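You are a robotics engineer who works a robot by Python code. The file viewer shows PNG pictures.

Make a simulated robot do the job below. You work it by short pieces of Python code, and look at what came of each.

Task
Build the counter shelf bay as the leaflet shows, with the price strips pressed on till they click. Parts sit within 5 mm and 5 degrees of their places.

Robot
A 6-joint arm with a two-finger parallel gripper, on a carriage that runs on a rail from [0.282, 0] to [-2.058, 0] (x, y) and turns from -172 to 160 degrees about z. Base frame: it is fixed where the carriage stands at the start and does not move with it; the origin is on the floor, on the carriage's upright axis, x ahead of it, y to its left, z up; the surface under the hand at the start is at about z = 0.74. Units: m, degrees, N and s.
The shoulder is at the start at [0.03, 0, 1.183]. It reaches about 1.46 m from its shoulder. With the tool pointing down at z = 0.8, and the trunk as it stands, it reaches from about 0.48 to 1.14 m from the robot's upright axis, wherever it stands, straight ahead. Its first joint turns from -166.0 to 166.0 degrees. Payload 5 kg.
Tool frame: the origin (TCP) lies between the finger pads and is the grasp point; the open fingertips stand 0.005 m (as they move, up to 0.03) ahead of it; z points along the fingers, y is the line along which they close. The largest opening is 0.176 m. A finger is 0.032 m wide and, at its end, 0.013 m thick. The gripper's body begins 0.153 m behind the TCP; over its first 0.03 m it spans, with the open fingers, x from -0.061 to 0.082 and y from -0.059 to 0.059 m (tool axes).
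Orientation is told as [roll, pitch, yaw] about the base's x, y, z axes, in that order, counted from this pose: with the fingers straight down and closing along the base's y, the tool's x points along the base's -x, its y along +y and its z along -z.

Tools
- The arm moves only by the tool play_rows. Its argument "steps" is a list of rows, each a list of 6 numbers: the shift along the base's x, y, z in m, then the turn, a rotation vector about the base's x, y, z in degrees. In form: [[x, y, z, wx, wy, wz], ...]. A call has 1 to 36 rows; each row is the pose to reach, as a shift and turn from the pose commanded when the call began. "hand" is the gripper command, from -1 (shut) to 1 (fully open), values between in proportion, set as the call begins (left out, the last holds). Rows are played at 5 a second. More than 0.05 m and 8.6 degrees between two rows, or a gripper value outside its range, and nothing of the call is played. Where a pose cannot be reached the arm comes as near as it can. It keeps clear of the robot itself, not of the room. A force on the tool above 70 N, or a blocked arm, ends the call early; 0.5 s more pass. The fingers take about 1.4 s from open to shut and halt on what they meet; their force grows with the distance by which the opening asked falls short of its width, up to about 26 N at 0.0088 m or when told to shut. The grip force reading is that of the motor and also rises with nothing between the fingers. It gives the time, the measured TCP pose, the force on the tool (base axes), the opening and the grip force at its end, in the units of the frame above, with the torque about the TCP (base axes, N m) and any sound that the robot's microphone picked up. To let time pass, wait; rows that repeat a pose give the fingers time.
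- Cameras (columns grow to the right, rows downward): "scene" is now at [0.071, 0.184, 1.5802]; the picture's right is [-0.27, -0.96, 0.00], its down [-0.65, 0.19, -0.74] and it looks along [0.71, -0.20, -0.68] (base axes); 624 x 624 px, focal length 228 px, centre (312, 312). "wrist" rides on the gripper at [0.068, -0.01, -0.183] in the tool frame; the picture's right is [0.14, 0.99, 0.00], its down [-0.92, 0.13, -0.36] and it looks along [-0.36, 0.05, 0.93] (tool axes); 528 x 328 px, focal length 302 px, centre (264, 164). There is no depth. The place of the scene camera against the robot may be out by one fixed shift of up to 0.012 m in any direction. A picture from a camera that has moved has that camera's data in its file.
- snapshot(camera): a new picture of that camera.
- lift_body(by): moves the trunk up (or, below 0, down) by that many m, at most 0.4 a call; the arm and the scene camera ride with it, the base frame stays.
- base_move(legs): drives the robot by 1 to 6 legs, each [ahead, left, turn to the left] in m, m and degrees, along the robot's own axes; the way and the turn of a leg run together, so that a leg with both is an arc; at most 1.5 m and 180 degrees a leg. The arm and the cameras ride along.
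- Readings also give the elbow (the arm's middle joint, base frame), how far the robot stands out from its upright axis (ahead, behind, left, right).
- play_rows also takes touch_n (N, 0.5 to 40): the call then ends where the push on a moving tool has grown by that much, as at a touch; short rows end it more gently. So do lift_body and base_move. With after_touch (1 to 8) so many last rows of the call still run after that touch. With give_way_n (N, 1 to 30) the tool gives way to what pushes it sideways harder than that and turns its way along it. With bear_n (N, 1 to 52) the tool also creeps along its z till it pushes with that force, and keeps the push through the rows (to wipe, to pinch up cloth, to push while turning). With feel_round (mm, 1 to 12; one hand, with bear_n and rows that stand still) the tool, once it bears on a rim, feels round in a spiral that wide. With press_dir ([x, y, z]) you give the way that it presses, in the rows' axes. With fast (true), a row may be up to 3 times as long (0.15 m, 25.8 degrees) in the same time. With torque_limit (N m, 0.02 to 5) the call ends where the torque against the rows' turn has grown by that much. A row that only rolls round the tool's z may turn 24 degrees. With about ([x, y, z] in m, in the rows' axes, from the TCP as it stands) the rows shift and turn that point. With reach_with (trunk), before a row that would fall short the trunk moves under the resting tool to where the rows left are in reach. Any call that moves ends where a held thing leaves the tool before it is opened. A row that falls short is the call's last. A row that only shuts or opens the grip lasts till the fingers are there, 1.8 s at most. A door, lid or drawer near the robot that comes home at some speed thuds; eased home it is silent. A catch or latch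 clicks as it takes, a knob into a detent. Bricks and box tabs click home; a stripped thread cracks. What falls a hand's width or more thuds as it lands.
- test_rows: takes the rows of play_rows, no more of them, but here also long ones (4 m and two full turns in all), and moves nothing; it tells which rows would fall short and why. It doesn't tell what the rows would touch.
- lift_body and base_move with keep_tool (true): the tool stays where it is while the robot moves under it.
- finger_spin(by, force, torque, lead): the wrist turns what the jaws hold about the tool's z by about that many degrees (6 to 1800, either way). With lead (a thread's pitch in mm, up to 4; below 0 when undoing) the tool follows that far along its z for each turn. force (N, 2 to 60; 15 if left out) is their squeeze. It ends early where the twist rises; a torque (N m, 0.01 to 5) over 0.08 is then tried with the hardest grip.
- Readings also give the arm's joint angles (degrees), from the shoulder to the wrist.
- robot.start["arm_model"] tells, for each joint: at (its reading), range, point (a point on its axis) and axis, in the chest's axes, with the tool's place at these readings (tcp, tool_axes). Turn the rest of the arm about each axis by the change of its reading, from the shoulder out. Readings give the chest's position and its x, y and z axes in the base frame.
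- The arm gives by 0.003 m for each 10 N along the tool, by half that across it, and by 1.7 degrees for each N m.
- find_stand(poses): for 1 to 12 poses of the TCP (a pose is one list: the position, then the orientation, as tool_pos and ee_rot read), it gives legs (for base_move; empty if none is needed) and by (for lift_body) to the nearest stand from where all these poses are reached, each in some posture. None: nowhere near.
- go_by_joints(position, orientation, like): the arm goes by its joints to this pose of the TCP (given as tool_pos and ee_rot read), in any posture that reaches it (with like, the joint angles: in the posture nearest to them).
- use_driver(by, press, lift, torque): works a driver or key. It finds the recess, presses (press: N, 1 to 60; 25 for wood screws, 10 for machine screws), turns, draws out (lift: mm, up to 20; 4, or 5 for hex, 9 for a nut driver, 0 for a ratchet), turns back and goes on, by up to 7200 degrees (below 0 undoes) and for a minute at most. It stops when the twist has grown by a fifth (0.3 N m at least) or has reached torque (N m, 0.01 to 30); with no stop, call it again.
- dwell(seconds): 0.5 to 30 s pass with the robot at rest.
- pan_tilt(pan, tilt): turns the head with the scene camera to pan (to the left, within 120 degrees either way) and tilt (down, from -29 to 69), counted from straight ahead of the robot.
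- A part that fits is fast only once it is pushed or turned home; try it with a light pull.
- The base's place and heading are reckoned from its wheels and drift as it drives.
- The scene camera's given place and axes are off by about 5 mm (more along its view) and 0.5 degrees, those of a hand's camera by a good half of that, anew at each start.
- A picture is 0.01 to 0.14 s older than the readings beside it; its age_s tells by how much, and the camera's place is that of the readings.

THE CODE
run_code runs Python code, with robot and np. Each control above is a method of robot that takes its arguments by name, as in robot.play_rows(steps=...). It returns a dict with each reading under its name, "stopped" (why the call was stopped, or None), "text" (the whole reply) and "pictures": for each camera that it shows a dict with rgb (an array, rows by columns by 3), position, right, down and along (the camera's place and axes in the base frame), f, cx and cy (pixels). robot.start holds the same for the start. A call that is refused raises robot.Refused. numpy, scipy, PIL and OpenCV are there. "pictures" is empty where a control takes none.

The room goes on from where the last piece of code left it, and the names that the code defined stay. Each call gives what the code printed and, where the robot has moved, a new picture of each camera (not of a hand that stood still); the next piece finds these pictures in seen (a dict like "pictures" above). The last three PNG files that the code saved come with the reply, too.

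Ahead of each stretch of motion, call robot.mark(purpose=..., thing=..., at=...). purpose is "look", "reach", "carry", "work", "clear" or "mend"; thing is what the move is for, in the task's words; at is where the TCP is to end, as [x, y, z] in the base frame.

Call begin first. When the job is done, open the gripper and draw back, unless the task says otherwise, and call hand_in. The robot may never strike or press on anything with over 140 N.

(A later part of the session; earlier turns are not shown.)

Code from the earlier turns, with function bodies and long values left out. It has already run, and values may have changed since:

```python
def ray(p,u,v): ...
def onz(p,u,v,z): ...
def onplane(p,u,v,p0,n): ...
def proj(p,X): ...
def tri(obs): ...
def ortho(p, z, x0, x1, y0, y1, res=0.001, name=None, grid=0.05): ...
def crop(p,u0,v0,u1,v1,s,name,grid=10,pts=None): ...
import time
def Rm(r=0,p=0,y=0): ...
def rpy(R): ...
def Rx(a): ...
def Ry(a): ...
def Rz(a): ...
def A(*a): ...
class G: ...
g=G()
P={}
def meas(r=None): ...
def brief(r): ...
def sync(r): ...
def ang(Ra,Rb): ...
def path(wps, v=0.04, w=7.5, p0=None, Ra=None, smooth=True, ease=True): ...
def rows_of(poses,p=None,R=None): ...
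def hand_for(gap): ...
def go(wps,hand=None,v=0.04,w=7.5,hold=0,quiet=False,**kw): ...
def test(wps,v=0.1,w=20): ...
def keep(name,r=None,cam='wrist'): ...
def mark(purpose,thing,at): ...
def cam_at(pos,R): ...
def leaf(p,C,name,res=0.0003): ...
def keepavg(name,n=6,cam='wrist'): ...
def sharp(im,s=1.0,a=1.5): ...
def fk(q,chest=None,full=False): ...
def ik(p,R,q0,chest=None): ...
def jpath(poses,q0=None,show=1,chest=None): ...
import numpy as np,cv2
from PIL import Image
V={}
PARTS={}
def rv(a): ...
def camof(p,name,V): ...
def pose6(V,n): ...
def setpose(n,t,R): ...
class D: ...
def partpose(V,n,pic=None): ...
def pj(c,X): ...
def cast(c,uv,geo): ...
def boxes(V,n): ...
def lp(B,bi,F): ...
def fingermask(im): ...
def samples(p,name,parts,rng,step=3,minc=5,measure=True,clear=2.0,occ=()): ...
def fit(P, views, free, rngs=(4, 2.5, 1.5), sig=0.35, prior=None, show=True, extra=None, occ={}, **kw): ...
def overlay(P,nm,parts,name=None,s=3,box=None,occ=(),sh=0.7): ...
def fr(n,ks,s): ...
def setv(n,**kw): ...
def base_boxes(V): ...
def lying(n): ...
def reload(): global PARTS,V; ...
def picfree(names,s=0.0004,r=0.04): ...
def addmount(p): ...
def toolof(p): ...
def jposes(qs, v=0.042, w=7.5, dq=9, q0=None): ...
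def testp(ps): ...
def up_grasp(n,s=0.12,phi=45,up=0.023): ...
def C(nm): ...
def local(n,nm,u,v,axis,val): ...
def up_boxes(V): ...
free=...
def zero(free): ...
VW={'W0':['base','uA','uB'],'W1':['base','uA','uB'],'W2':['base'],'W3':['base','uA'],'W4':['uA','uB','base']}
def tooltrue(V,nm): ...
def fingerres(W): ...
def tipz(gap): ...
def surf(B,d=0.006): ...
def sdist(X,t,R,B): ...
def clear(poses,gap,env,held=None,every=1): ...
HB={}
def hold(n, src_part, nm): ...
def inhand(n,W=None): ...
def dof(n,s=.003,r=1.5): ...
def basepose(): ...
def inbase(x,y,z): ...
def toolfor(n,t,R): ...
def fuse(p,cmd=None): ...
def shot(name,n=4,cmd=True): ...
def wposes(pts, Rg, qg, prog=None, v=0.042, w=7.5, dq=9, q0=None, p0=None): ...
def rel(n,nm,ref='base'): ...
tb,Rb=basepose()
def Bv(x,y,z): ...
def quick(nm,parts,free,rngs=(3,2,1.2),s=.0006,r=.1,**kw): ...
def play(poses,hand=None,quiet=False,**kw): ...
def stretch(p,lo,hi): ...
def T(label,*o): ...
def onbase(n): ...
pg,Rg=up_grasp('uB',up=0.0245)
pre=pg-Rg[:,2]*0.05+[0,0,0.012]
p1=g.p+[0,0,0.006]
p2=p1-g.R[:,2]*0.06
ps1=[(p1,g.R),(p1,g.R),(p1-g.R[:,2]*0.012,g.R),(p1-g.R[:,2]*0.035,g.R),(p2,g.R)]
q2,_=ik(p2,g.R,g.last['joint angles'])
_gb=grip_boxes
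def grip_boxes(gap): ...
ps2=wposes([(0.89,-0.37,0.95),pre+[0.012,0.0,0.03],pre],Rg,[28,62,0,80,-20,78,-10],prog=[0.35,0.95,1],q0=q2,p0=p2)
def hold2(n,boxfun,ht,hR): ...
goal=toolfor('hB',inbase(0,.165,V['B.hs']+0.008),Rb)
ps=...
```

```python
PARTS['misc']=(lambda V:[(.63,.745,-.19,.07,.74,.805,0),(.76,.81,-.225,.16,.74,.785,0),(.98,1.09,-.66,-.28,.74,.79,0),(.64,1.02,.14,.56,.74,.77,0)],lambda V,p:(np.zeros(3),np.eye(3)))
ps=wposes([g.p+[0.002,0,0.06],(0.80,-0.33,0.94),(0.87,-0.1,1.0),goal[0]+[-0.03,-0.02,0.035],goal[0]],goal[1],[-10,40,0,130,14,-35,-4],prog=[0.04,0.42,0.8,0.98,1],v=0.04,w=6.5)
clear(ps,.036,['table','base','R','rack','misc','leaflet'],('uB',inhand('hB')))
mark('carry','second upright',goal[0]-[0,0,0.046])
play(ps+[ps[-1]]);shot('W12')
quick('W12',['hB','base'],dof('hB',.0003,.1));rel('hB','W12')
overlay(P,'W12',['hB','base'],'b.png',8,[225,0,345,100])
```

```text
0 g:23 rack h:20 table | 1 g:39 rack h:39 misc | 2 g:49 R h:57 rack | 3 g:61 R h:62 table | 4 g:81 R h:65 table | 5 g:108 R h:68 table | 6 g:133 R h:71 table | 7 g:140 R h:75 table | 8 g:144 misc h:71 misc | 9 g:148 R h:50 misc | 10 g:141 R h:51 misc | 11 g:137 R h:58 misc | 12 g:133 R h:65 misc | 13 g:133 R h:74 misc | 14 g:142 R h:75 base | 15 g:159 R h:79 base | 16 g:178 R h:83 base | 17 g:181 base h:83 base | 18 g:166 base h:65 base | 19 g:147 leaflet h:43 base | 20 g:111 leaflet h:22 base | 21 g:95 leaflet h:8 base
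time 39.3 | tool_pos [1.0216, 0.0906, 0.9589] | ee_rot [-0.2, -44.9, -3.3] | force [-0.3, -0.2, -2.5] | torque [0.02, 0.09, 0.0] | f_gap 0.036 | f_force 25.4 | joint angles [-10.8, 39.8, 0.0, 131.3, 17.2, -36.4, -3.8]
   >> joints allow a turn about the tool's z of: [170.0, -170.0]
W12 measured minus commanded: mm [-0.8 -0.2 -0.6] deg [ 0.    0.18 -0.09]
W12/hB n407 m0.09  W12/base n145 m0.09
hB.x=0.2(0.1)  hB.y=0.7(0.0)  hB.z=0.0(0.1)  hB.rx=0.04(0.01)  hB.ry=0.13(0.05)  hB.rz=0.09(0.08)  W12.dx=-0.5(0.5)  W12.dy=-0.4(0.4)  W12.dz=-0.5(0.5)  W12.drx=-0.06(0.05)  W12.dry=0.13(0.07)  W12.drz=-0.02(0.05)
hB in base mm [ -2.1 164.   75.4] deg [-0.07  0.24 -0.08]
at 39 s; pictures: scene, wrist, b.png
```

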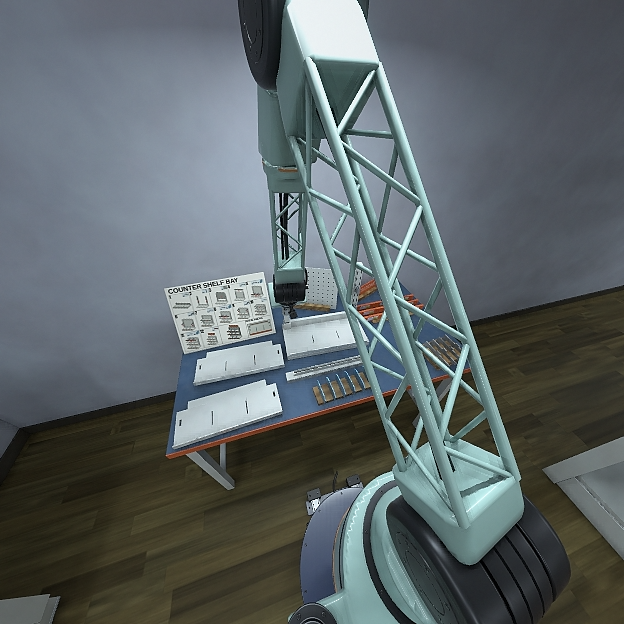

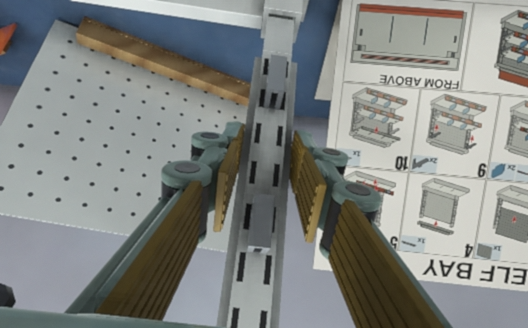

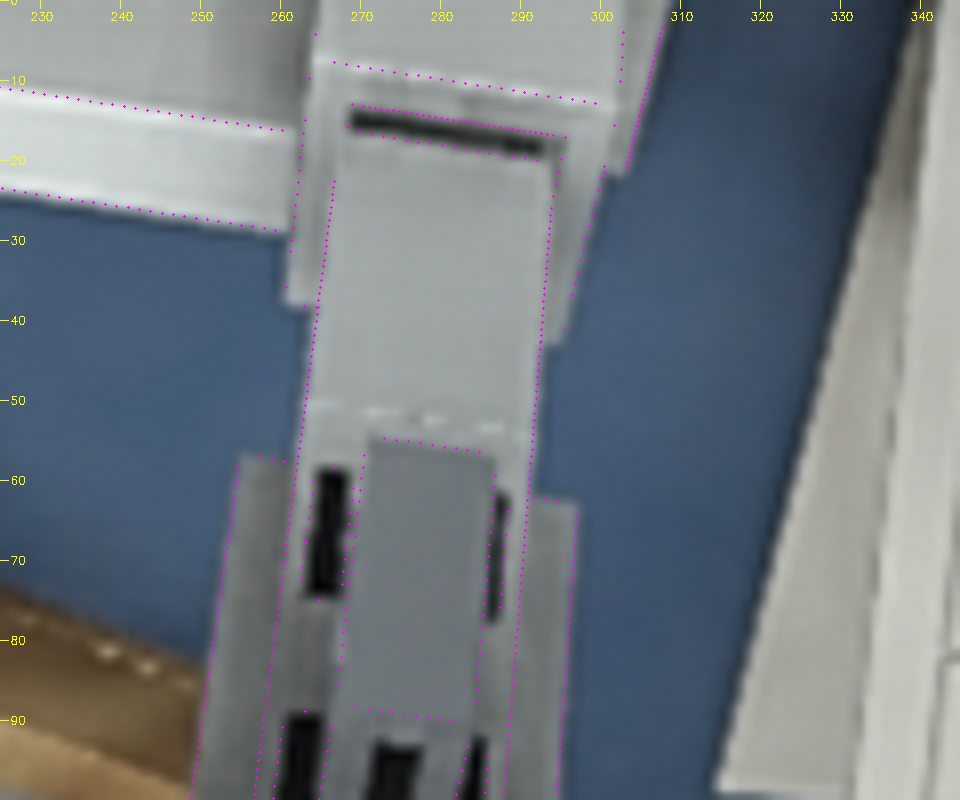

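```python
hold2('hA5',up_boxes,*HB['hA']);setv('hA5',x=.0009,y=.0011,z=.0008,rx=.12,ry=.05,rz=0)
for k in list(dof('hA')): free.pop(k,None)
VW['W5']=['hA5','uB','base'];VW['W6']=['hA5','base'];VW['W8']=['R','base'];VW['W9']=['R','base'];VW['W10']=['uB','base'];VW['W11']=['hB'];VW['W12']=['hB','base'];VW['W7']=['base']
free.update(dof('hA5'));free.update(dof('hB'));free.update({**fr('R','x y',.0003),'R.z':.002,**fr('R','rx ry rz',.3)})
free.update(picfree(['W7','W8','W9','W10','W11','W12'],.0006,.08))
pri=zero(free);pri['F.L0']=.004;pri.update({'R.x':0,'R.y':-.165})
def onTable(W):
    o=[]
    for h,nm in(('hA5','W5'),('hB','W11')):
        t,R=partpose(W,h,nm);o+=[(t[2]-W['base.z']-.012)/.0004,R[2,2]/.002]
    return o
t0=time.time()
fit(P,VW,free,(1.5,1.2),show=2,prior=pri,clear=1.5,extra=lambda W:fingerres(W)+onTable(W),occ={'W7':['R']});print(time.time()-t0)
rel('hA5','W6');rel('hB','W12')
```

```text
W0/base n425 m0.11  W0/uA n112 m0.10  W0/uB n108 m0.10  W1/base n425 m0.08  W1/uA n99 m0.10  W1/uB n108 m0.07  W2/base n478 m0.07  W3/base n511 m0.11  W3/uA n139 m0.10  W4/uA n387 m0.09  W4/uB n227 m0.07  W4/base n223 m0.17  W5/hA5 n409 m0.10  W5/uB n414 m0.10  W5/base n133 m0.11  W6/hA5 n396 m0.11  W6/base n254 m0.08  W8/R n358 m0.10  W8/base n294 m0.09  W9/R n349 m0.10  W9/base n298 m0.10  W10/uB n412 m0.09  W10/base n95 m0.13  W11/hB n411 m0.10  W12/hB n415 m0.09  W12/base n146 m0.08  W7/base n295 m0.08
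base.x=1037.4(0.3)  base.y=-74.3(0.2)  base.z=740.0(0.3)  base.rz=-3.38(0.05)  B.xb=24.9(0.3)  B.w=190.0(0.1)  B.hd=29.8(0.2)  B.wt=7.0(0.0)  B.sy=165.0(0.1)  B.so=17.1(0.0)  B.si=12.3(0.0)  B.hs=69.8(0.2)  B.hw=69.0(0.2)  B.q0=-125.4(0.2)  B.q1=-74.5(0.3)  B.qy=60.1(0.0)  B.qw=1.9(0.0)  uA.x=654.1(0.3)  uA.y=-301.6(0.3)  uA.rz=-1.00(0.05)  uB.x=640.3(0.4)  uB.y=-421.7(0.4)  uB.rz=3.85(0.05)  U.h=11.9(0.0)  U.L=307.8(0.3)  U.g2=5.5(0.1)  U.rw=18.0(0.0)  U.r0=41.8(0.2)  U.r1=282.2(0.3)  U.p0=95.7(0.2)  U.p1=201.1(0.2)  U.pl=30.1(0.1)  U.pd=23.9(0.1)  U.pw=6.0(0.0)  U.my=8.0(0.0)  U.mw=2.0(0.0)  U.m0=47.7(0.1)  U.mp=30.8(0.0)  U.ml=17.1(0.1)  cam.cx=-1.4(0.2)  cam.cy=1.2(0.2)  cam.cz=-1.1(0.3)  cam.crx=-0.01(0.04)  cam.cry=0.00(0.03)  cam.crz=0.03(0.04)  img.bias=0.7(0.0)  W1.dx=-0.3(0.4)  W1.dy=0.4(0.3)  W1.dz=-0.1(0.2)  W1.drx=-0.02(0.04)  W1.dry=0.04(0.05)  W1.drz=-0.01(0.03)  W2.dx=0.5(0.4)  W2.dy=0.5(0.3)  W2.dz=-0.9(0.3)  W2.drx=0.00(0.04)  W2.dry=0.02(0.05)  W2.drz=0.03(0.03)  W3.dx=0.2(0.3)  W3.dy=0.1(0.3)  W3.dz=0.3(0.2)  W3.drx=-0.04(0.04)  W3.dry=0.04(0.05)  W3.drz=-0.01(0.03)  W4.dx=-0.2(0.3)  W4.dy=-0.4(0.3)  W4.dz=0.3(0.2)  W4.drx=0.09(0.05)  W4.dry=0.03(0.05)  W4.drz=-0.06(0.03)  W0.dx=-0.9(0.4)  W0.dy=0.6(0.5)  W0.dz=0.2(0.4)  W0.drx=-0.02(0.04)  W0.dry=-0.11(0.05)  W0.drz=-0.03(0.04)  F.hw=15.7(0.1)  F.L0=1.4(0.5)  F.W4=25.7(0.8)  W5.dx=0.2(0.3)  W5.dy=-0.2(0.3)  W5.dz=1.2(0.2)  W5.drx=0.01(0.05)  W5.dry=-0.04(0.04)  W5.drz=0.00(0.04)  W6.dx=0.1(0.4)  W6.dy=0.2(0.4)  W6.dz=0.5(0.4)  W6.drx=0.04(0.05)  W6.dry=0.00(0.06)  W6.drz=-0.01(0.05)  hA5.x=0.6(0.3)  hA5.y=1.2(0.1)  hA5.z=1.0(0.3)  hA5.rx=0.10(0.04)  hA5.ry=0.06(0.06)  hA5.rz=0.03(0.10)  hB.x=-0.1(0.3)  hB.y=0.8(0.1)  hB.z=0.2(0.3)  hB.rx=0.01(0.04)  hB.ry=0.12(0.07)  hB.rz=0.14(0.10)  R.x=-0.2(0.2)  R.y=-164.8(0.1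)  R.z=32.1(0.3)  R.rx=-0.05(0.04)  R.ry=0.18(0.10)  R.rz=0.02(0.10)  W7.dx=0.0(0.4)  W7.dy=-0.0(0.4)  W7.dz=-0.7(0.3)  W7.drx=-0.05(0.05)  W7.dry=0.03(0.06)  W7.drz=0.07(0.05)  W8.dx=-0.4(0.3)  W8.dy=-0.0(0.3)  W8.dz=-1.3(0.3)  W8.drx=0.03(0.04)  W8.dry=0.04(0.06)  W8.drz=0.06(0.04)  W9.dx=0.3(0.3)  W9.dy=0.4(0.3)  W9.dz=-0.2(0.3)  W9.drx=-0.06(0.04)  W9.dry=0.10(0.06)  W9.drz=0.04(0.04)  W10.dx=0.4(0.3)  W10.dy=0.7(0.3)  W10.dz=0.8(0.2)  W10.drx=-0.00(0.06)  W10.dry=-0.03(0.06)  W10.drz=-0.05(0.04)  W11.dx=-0.0(0.6)  W11.dy=-0.0(0.6)  W11.dz=0.1(0.4)  W11.drx=-0.00(0.08)  W11.dry=-0.03(0.07)  W11.drz=0.02(0.08)  W12.dx=-0.2(0.5)  W12.dy=-0.5(0.4)  W12.dz=-0.3(0.5)  W12.drx=-0.00(0.05)  W12.dry=0.05(0.07)  W12.drz=-0.04(0.05)
41.37650465965271
hA5 in base mm [  -1.3 -165.    78.2] deg [-0.17  0.11  0.06]
hB in base mm [ -1.9 164.   75.8] deg [-0.03  0.16 -0.05]
at 39 s; pictures: none, as the robot has not moved
```

```python
setv('B',hd=.030,hs=.070,sy=.165);V['base.z']=.7399
p0=g.p.copy()
r=go([(p0+Bv(1.6,1.0,-3),g.R,.003),(p0+Bv(1.6,1.0,-13),g.R,.002),(p0+Bv(1.6,1.0,-40),g.R,.0045),(p0+Bv(1.6,1.0,-50),g.R,.002)],touch_n=10)
print((meas()[0]-p0)*1e3)
shot('W13',cmd=False)
quick('W13',['hB','base'],dof('hB',.001,.5));rel('hB','W13')
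```

```text
time 43.3 | tool_pos [1.0228, 0.0927, 0.9162] | ee_rot [-0.3, -45.4, -3.2] | force [-0.3, -1.3, 0.1] | torque [-0.1, 0.0, -0.01] | f_gap 0.036 | f_force 25.7 | joint angles [-11.0, 44.3, 0.0, 131.1, 16.0, -40.9, -2.1]
   >> joints allow a turn about the tool's z of: [170.0, -170.0]
   >> stopped in row 18: the force on the tool changed by as much as was asked; the commanded pose now lies on the row's line, as far along as the tool got
[ -1.0752   1.2512 -43.8435]
W13 measured minus commanded: mm [-1.4  0.8  0.6] deg [-0.19 -0.25 -0.03]
W13/hB n362 m0.09  W13/base n275 m0.08
hB.x=0.2(0.2)  hB.y=0.8(0.0)  hB.z=-0.6(0.1)  hB.rx=-0.16(0.02)  hB.ry=0.87(0.11)  hB.rz=0.24(0.11)  W13.dx=0.5(0.4)  W13.dy=-0.4(0.4)  W13.dz=-0.6(0.4)  W13.drx=-0.01(0.05)  W13.dry=0.01(0.07)  W13.drz=-0.06(0.05)
hB in base mm [ -0.4 165.1  32.2] deg [-0.37  0.44  0.09]
at 43 s; pictures: scene, wrist
```

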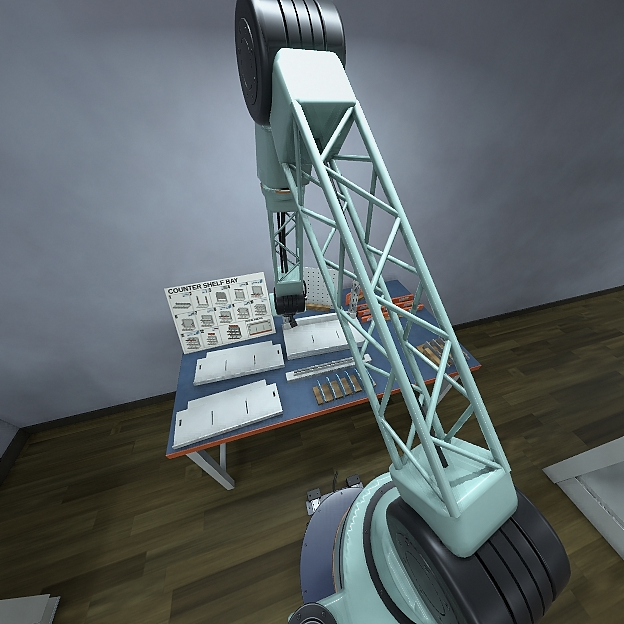

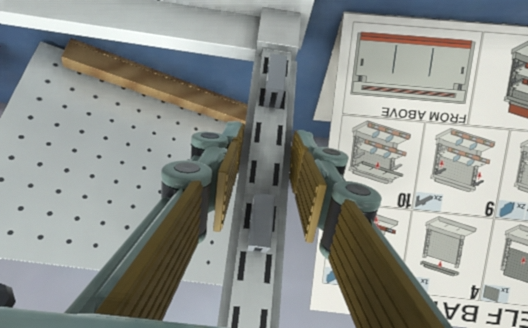

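```python
a=crop(P['W6'],285,40,500,295,3.5,None);b=crop(P['W12'],0,5,260,260,3.5,None)
Image.fromarray(np.hstack([a,b[:a.shape[0]]])).save('a.png')
T('bot R','W6',312,56.5,'W12',56,20,'W1',253.5,229.3)
T('top R','W6',297,245.5,'W7',295,292)
T('top L','W6',481,282.5,'W7',487.5,318)
T('bot L','W2',263.5,219.5,'W6',460,131)
```

```text
bot R [ 1.1273 -0.1926  0.7474] [[0.4, 0.4], [0.3, 0.2], [-0.4, -0.3]]
top R [ 1.1455 -0.1954  0.9891] [[-0.1, -0.0], [0.1, 0.0]]
top L [1.2665 0.0816 0.9906] [[-1.1, -0.1], [1.2, 0.2]]
bot L [1.2479 0.0797 0.753 ] [[-0.3, 0.8], [0.6, -0.9]]
at 43 s; pictures: a.png
```

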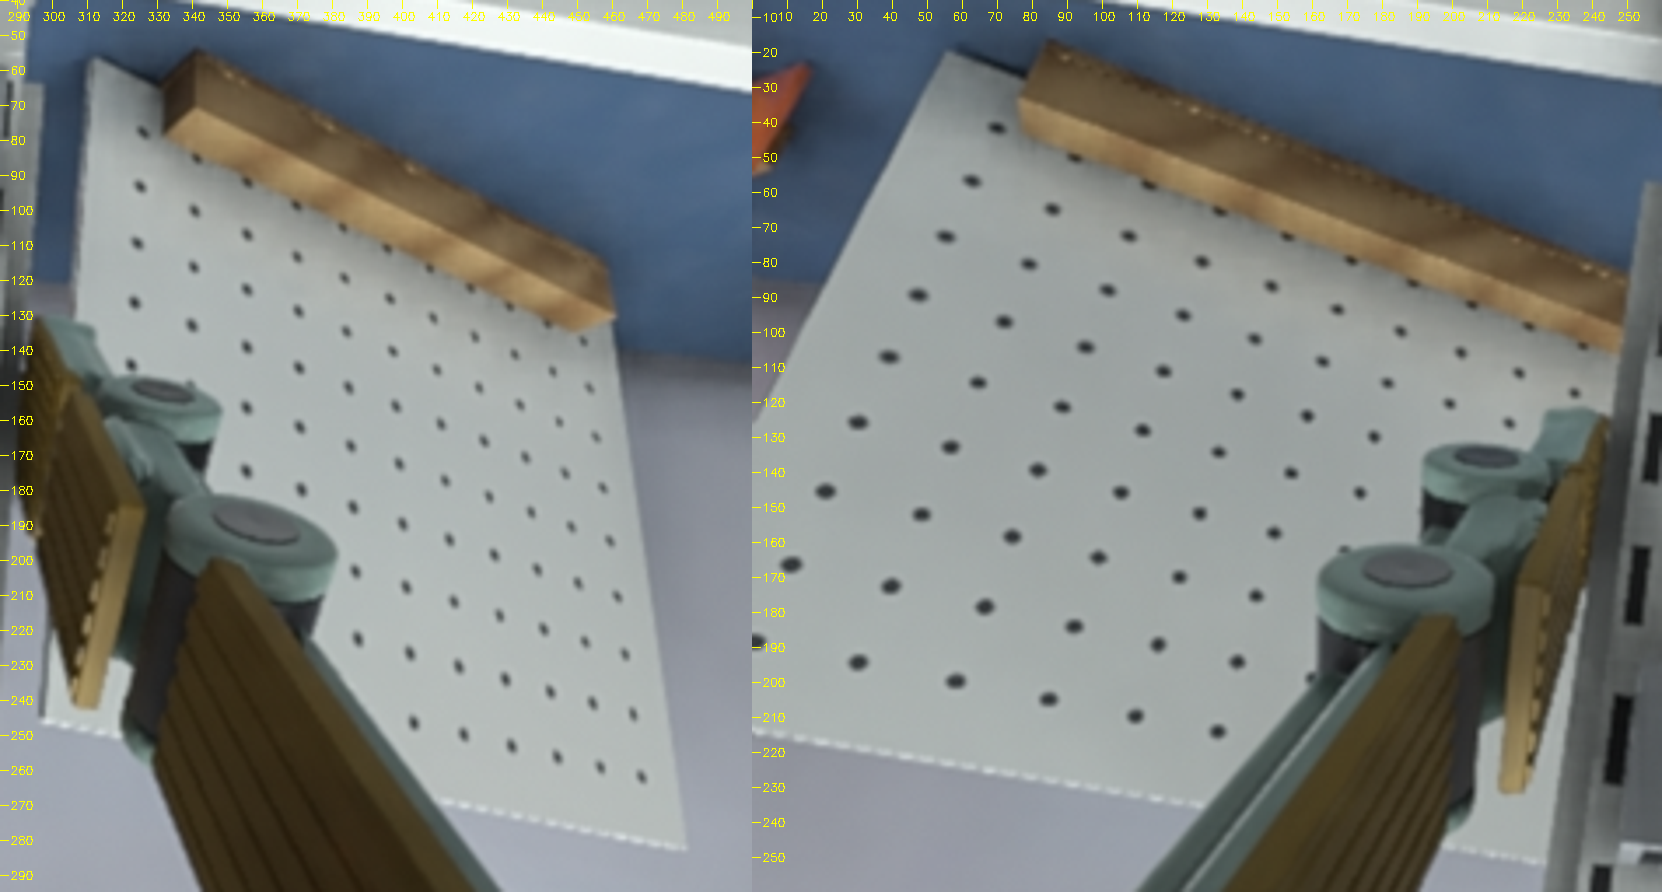

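```python
def pan_boxes(V):
    d=D(V,'PN');return [(-d.t,d.t,-d.w,d.w,0,d.h,0)]
setv('PN',t=.002,w=.1515,h=.243);setv('pan',x=1.189,y=-.057,z=.747,rx=0,ry=4,rz=-23.6);PARTS['pan']=(pan_boxes,None)
setv('HO',w=.12,t=.022,h=.03)
PARTS['hold']=(lambda V:[(-V['HO.t'],V['HO.t'],-V['HO.w'],V['HO.w'],0,V['HO.h'],-3)],lambda V,p:(A(V['pan.x'],V['pan.y'],.74),Rz(V['pan.rz'])))
vs={k:['pan'] for k in ['W1','W2','W6','W7','W9','W12','W13']}
oc={'W1':['hold'],'W2':['hold'],'W6':['hold','hA5'],'W7':['hold','R'],'W9':['hold','R'],'W12':['hold','hB'],'W13':['hold','hB']}
fit(P,vs,{**dof('pan',.005,2),**fr('PN','w h',.005),'PN.t':.0005},(4,3,2,1.2),occ=oc,clear=1.2)
a=overlay(P,'W6',['pan'],None,3,[285,40,500,300],occ=['hold']);b=overlay(P,'W2',['pan'],None,3,[0,68,290,328],occ=['hold'])
Image.fromarray(np.hstack([a,b])).save('a.png')
```

```text
W1/pan n45 m0.16  W2/pan n102 m0.11  W6/pan n112 m0.54  W7/pan n156 m0.13  W9/pan n154 m0.12  W12/pan n48 m0.15  W13/pan n83 m0.12
pan.x=1192.7(0.1)  pan.y=-56.9(0.1)  pan.z=747.0(0.2)  pan.rx=0.05(0.02)  pan.ry=1.48(0.04)  pan.rz=-24.94(0.03)  PN.w=151.3(0.1)  PN.h=243.9(0.2)  PN.t=2.1(0.1)
at 43 s; pictures: a.png
```

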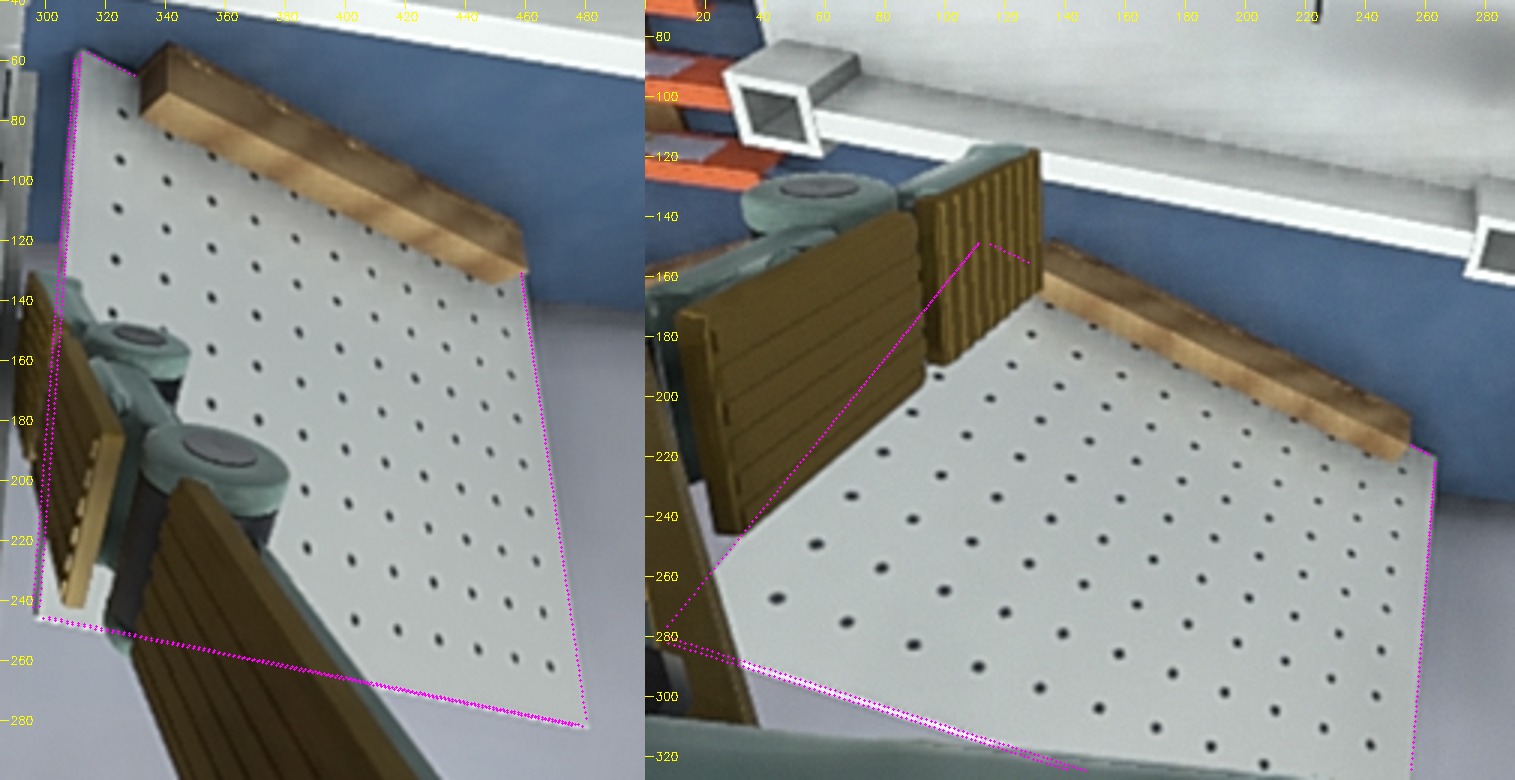

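```python
setv('R',z=.0321);setv('L',x=0,y=.165,z=.0321,rx=0,ry=0,rz=0);PARTS['L']=(up_boxes,onbase('L'));V['U.L']=.308
p1=g.p+[0,0,0.001];p2=p1-g.R[:,2]*0.06
ps1=[(p1,g.R),(p1,g.R),(p1-g.R[:,2]*0.012,g.R),(p1-g.R[:,2]*0.035,g.R),(p2,g.R)]
q2,_=ik(p2,g.R,g.last['joint angles'])
lk=A(1.0,-0.068,1.16);Rl=Rm(0,0,0)
print(proj(cam_at(lk,Rl),[inbase(0,s*.165,.34) for s in(-1,1)]))
ps2=wposes([(0.955,0.04,1.04),lk],Rl,[5,20,0,100,0,60,-5],prog=[0.35,1],q0=q2,p0=p2)
ps=ps1+ps2[1:]
jpath(ps,show=3);clear(ps,.052,['table','base','R','L','pan','leaflet']);testp(ps)
```

```text
[[ 73.3854 134.4567]
 [417.5856 198.0728]]
0 [1.026 0.092 0.917] [ -0. -45.  -3.] [-11.  44. 131.  16. -41.  -2.] d0  
3 [1.001 0.094 0.942] [ -0. -45.  -3.] [-11.  41. 134.  16. -41.  -2.] d2  
6 [0.959 0.059 1.015] [  3. -35.  -5.] [ -7.  30. 133.  13. -18.  -3.] d9  
9 [0.957 0.015 1.071] [  3. -23.  -4.] [ -1.  25. 124.   8.   8.  -4.] d9  
12 [ 0.974 -0.03   1.122] [  2. -11.  -2.] [  3.  25. 110.   4.  34.  -4.] d9  
15 [ 1.    -0.068  1.16 ] [0. 0. 0.] [ 5. 30. 95. -0. 55. -5.] d4  
0 g:7 L | 1 g:7 L | 2 g:7 L | 3 g:12 L | 4 g:19 L | 5 g:16 L | 6 g:35 L | 7 g:48 L | 8 g:50 L | 9 g:55 L | 10 g:62 L | 11 g:70 L | 12 g:82 L | 13 g:97 L | 14 g:113 L | 15 g:121 L
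16 every row is in reach
at 43 s; pictures: scene, wrist
```

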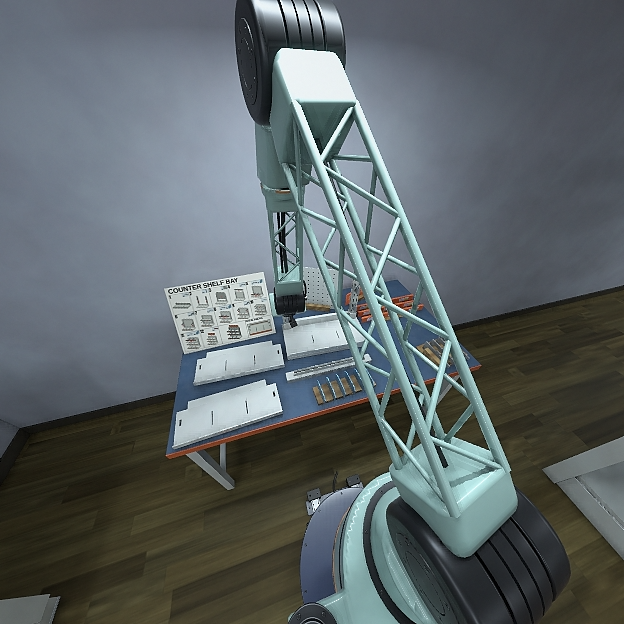

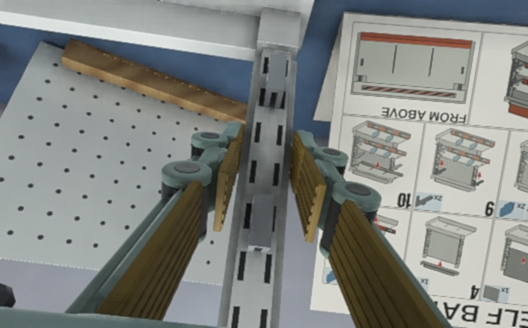

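```python
lk=A(1.05,-0.066,1.16)
ps2=wposes([(0.955,0.04,1.04),(0.99,-0.03,1.135),lk],Rl,[5,20,0,100,0,60,-5],prog=[0.35,0.8,1],q0=q2,p0=p2)
clear(ps2,.052,['table','base','R','L','pan','leaflet'])
mark('clear','second upright',p2)
play(ps1,hand=hand_for(.052),quiet=True)
mark('reach','back panel',(1.2,-0.06,0.985))
play(ps2);shot('W14',cmd=False)
overlay(P,'W14',['base','R','L','pan'],'a.png',3,[0,0,528,328])
```

```text
0 g:14 L | 1 g:14 L | 2 g:30 L | 3 g:47 L | 4 g:49 L | 5 g:51 L | 6 g:54 L | 7 g:58 L | 8 g:67 L | 9 g:79 L | 10 g:93 L | 11 g:109 L | 12 g:116 L
time 47.7 | tool_pos [1.0479, -0.0658, 1.1602] | ee_rot [0.3, 0.3, -0.1] | force [0.7, -0.1, -0.6] | torque [-0.04, 0.06, -0.01] | f_gap 0.0517 | f_force 0.0 | joint angles [4.7, 33.6, 0.0, 87.6, 0.3, 59.0, -4.9]
   >> joints allow a turn about the tool's z of: [170.0, -160.0]
W14 measured minus commanded: mm [-1.5 -0.3 -0.2] deg [ 0.32  0.25 -0.08]
at 48 s; pictures: scene, wrist, a.png
```

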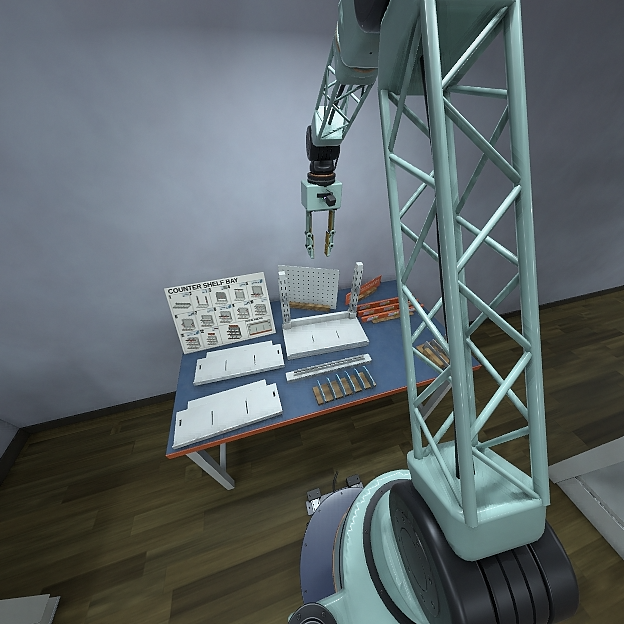

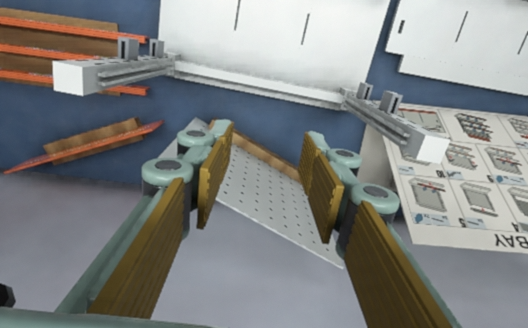

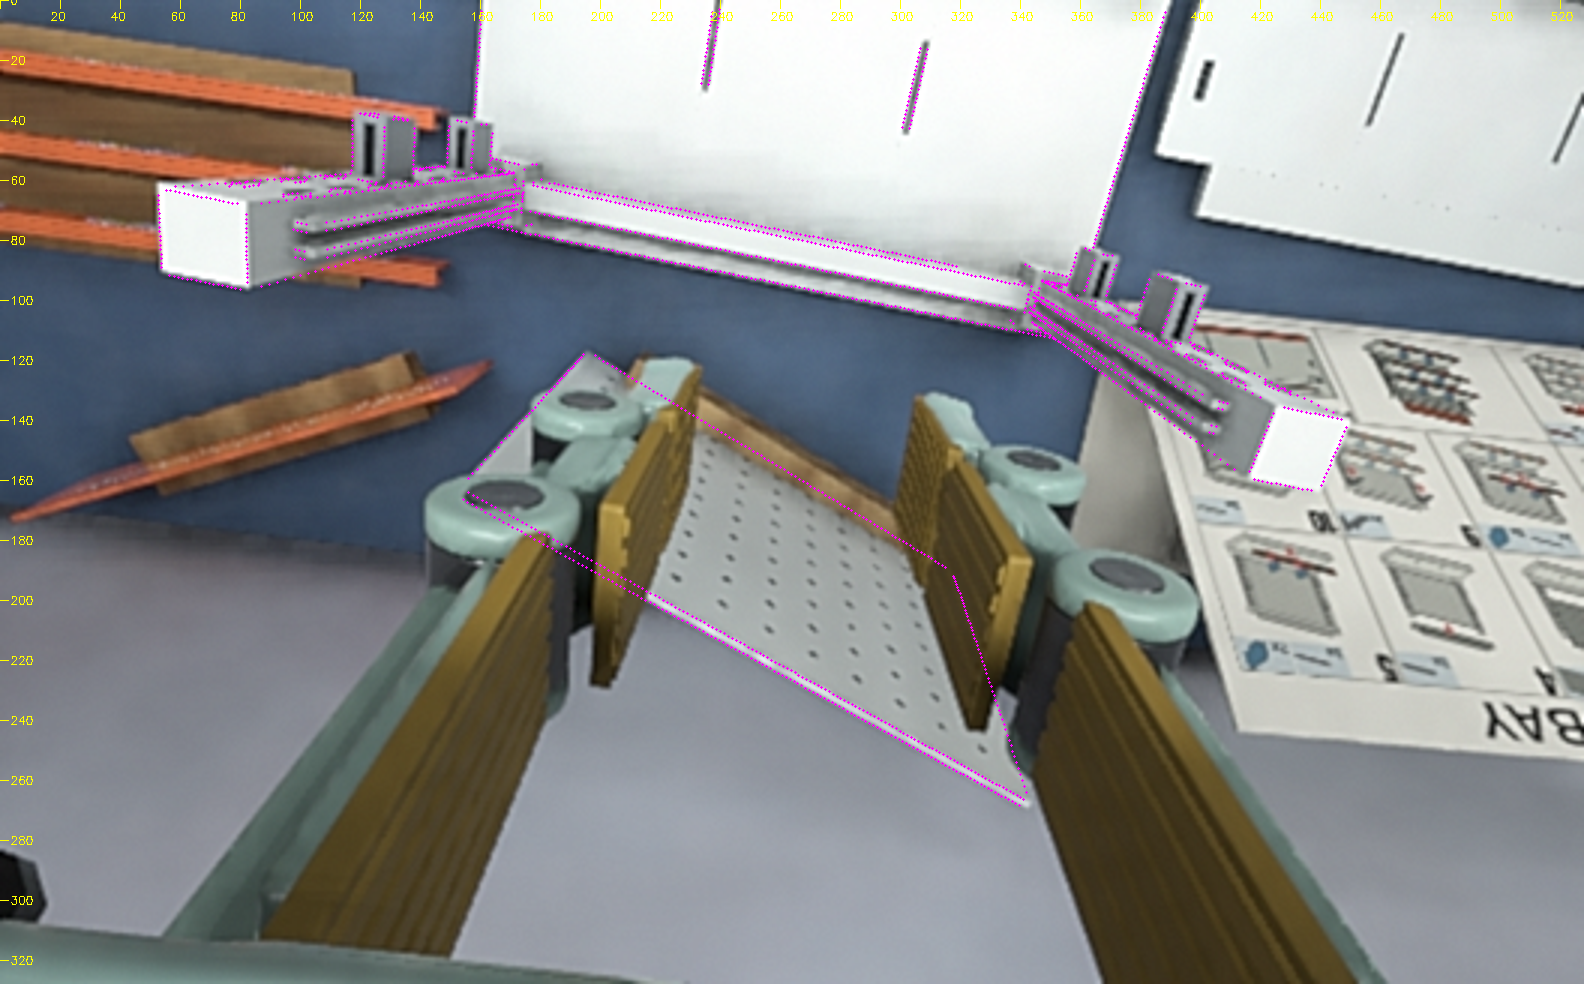

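```python
def up_boxes(V):
    d=D(V,'U') # local: z along the upright from its foot, -x = front
    o=[(-d.h,d.h,-d.h,d.h,0,d.L,0)]
    for s in(-1,1): o+=[(s*d.g,s*d.g2,-d.rw,d.rw,d.r0,d.r1,0)]
    for z in(d.p0,d.p1): o+=[(-d.h-d.pd,-d.h,-d.pw,d.pw,z-d.pl,z,2),(-d.k0,-d.k1,-d.kw,d.kw,z,z+1e-5,1)]
    for i in range(8):
        for s in(-1,1): o+=[(-d.h-1e-4,-d.h,s*d.my-d.mw,s*d.my+d.mw,d.m0+i*d.mp,d.m0+i*d.mp+d.ml,1)]
    return o
setv('U',k0=.033,k1=.012,kw=.0023,h=.012)
for n in ['uA','uB','R','L','hA','hB','hA5']: PARTS[n]=(up_boxes,PARTS[n][1])
quick('W14',['base','R','L','pan'],{**fr('R','rx ry rz',.5),**fr('L','rx ry rz',.5),**fr('U','g g2 k0 kw',.001)},rngs=(2,1.2))
for n in 'RL':
    t,R=pose6(V,n);print(n,(t+R@A(0,0,.308))*1e3)
a=overlay(P,'W14',['base','R','L'],None,8,[45,25,185,105]);b=overlay(P,'W14',['base','R','L'],None,8,[330,80,470,170])
Image.fromarray(np.vstack([a,b])).save('a.png')
```

```text
W14/base n204 m0.09  W14/R n118 m0.11  W14/L n123 m0.09  W14/pan n121 m0.23
R.rx=0.01(0.04)  R.ry=0.07(0.04)  R.rz=0.00(0.20)  L.rx=-0.02(0.05)  L.ry=0.06(0.04)  L.rz=0.02(0.22)  U.g=3.3(0.6)  U.g2=5.5(1.0)  U.k0=32.6(0.2)  U.kw=2.3(0.1)  W14.dx=0.7(0.4)  W14.dy=-0.4(0.4)  W14.dz=0.2(0.2)  W14.drx=-0.01(0.04)  W14.dry=0.04(0.04)  W14.drz=-0.00(0.03)
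R [   0.1974 -164.8653  340.0998]
L [  0.3006 165.1045 340.0998]
at 48 s; pictures: a.png
```

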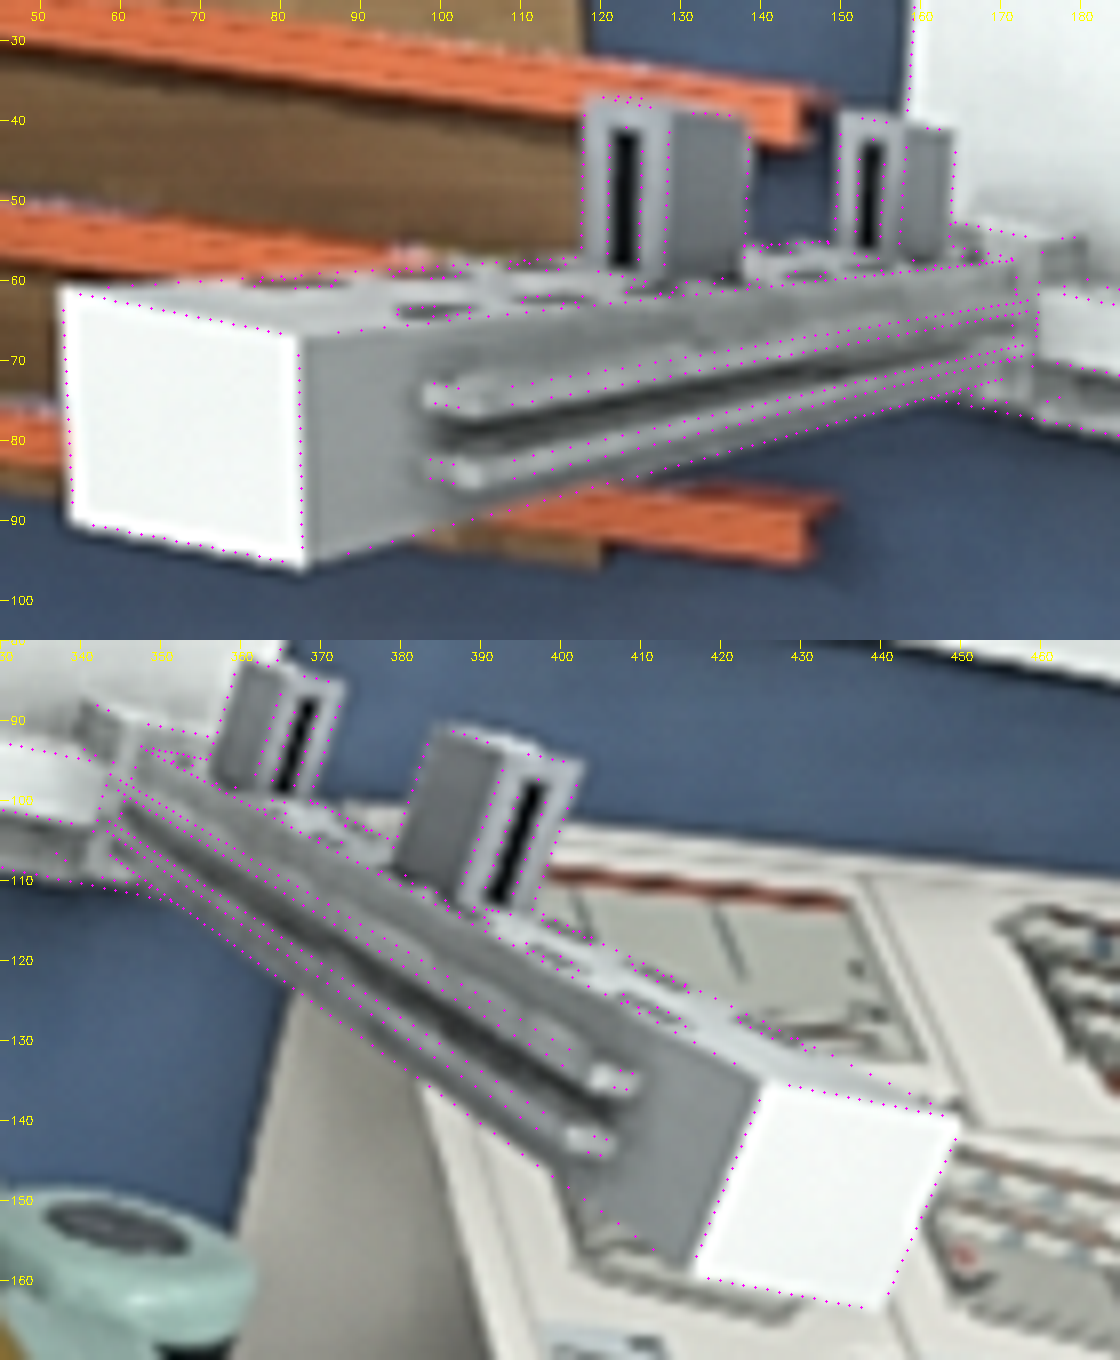

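```python
setv('U',g=.003,g2=.0057);setv('R',rx=0,ry=0,rz=0);setv('L',rx=0,ry=0,rz=0)
VW2={k:['pan'] for k in ['W1','W2','W7','W9','W12','W13','W14']}
fit(P,VW2,{**dof('pan',.005,2),**fr('PN','w h',.005),'PN.t':.0005},(1.5,1.2),occ=oc,clear=1.2)
tp,Rp=partpose(V,'pan')
Rg=Rp@Rz(90)@Rm(0,20,0);pg=tp+Rp@A(0,0.003,V['PN.h']-0.012)
pre=pg+Rp@A(0,0,0.06)
print(pg,rpy(Rg))
ps=path([(pre+[-0.03,0,0.06],Rg),(pre,Rg)],v=0.035);jpath(ps,show=4);clear(ps,.04,['base','R','L','pan','leaflet']);testp(ps)
mark('reach','back panel',pg)
play(ps,hand=hand_for(.04));shot('W15')
overlay(P,'W15',['base','R','L','pan'],'a.png',3,[0,0,528,328])
```

```text
W1/pan n38 m0.14  W2/pan n102 m0.11  W7/pan n156 m0.11  W9/pan n154 m0.12  W12/pan n48 m0.15  W13/pan n83 m0.13  W14/pan n121 m0.14
pan.x=1192.8(0.1)  pan.y=-56.8(0.1)  pan.z=746.7(0.2)  pan.rx=0.03(0.02)  pan.ry=1.48(0.04)  pan.rz=-24.96(0.03)  PN.w=151.4(0.1)  PN.h=244.2(0.2)  PN.t=1.9(0.1)
[ 1.1994 -0.0567  0.9788] [ 1.5782 19.9629 65.5837]
0 [ 1.057 -0.065  1.156] [-1.  1.  4.] [ 4. 35. 86. -1. 60. -8.] d3  
4 [ 1.111 -0.062  1.129] [-2. 10. 32.] [  1.  44.  72.  -8.  71. -31.] d6  
8 [ 1.164 -0.058  1.102] [ 1. 19. 62.] [ -2.  52.  61. -16.  79. -55.] d6  
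11 [ 1.201 -0.057  1.039] [ 2. 20. 66.] [ -2.  58.  55. -17.  79. -58.] d1  
0 g:119 L | 1 g:114 L | 2 g:110 L | 3 g:107 L | 4 g:106 L | 5 g:105 pan | 6 g:95 pan | 7 g:86 pan | 8 g:78 pan | 9 g:60 pan | 10 g:31 pan | 11 g:23 pan
12 every row is in reach
time 50.5 | tool_pos [1.2, -0.0577, 1.0404] | ee_rot [1.7, 20.3, 65.7] | force [1.3, 0.5, -0.6] | torque [0.01, 0.02, -0.02] | f_gap 0.0395 | f_force 0.1 | joint angles [-2.5, 58.1, 0.0, 54.2, -17.6, 79.3, -57.9]
   >> joints allow a turn about the tool's z of: [230.0, -110.0]
W15 measured minus commanded: mm [-1.1  0.3  0.1] deg [-0.21  0.25  0.09]
at 50 s; pictures: scene, wrist, a.png
```

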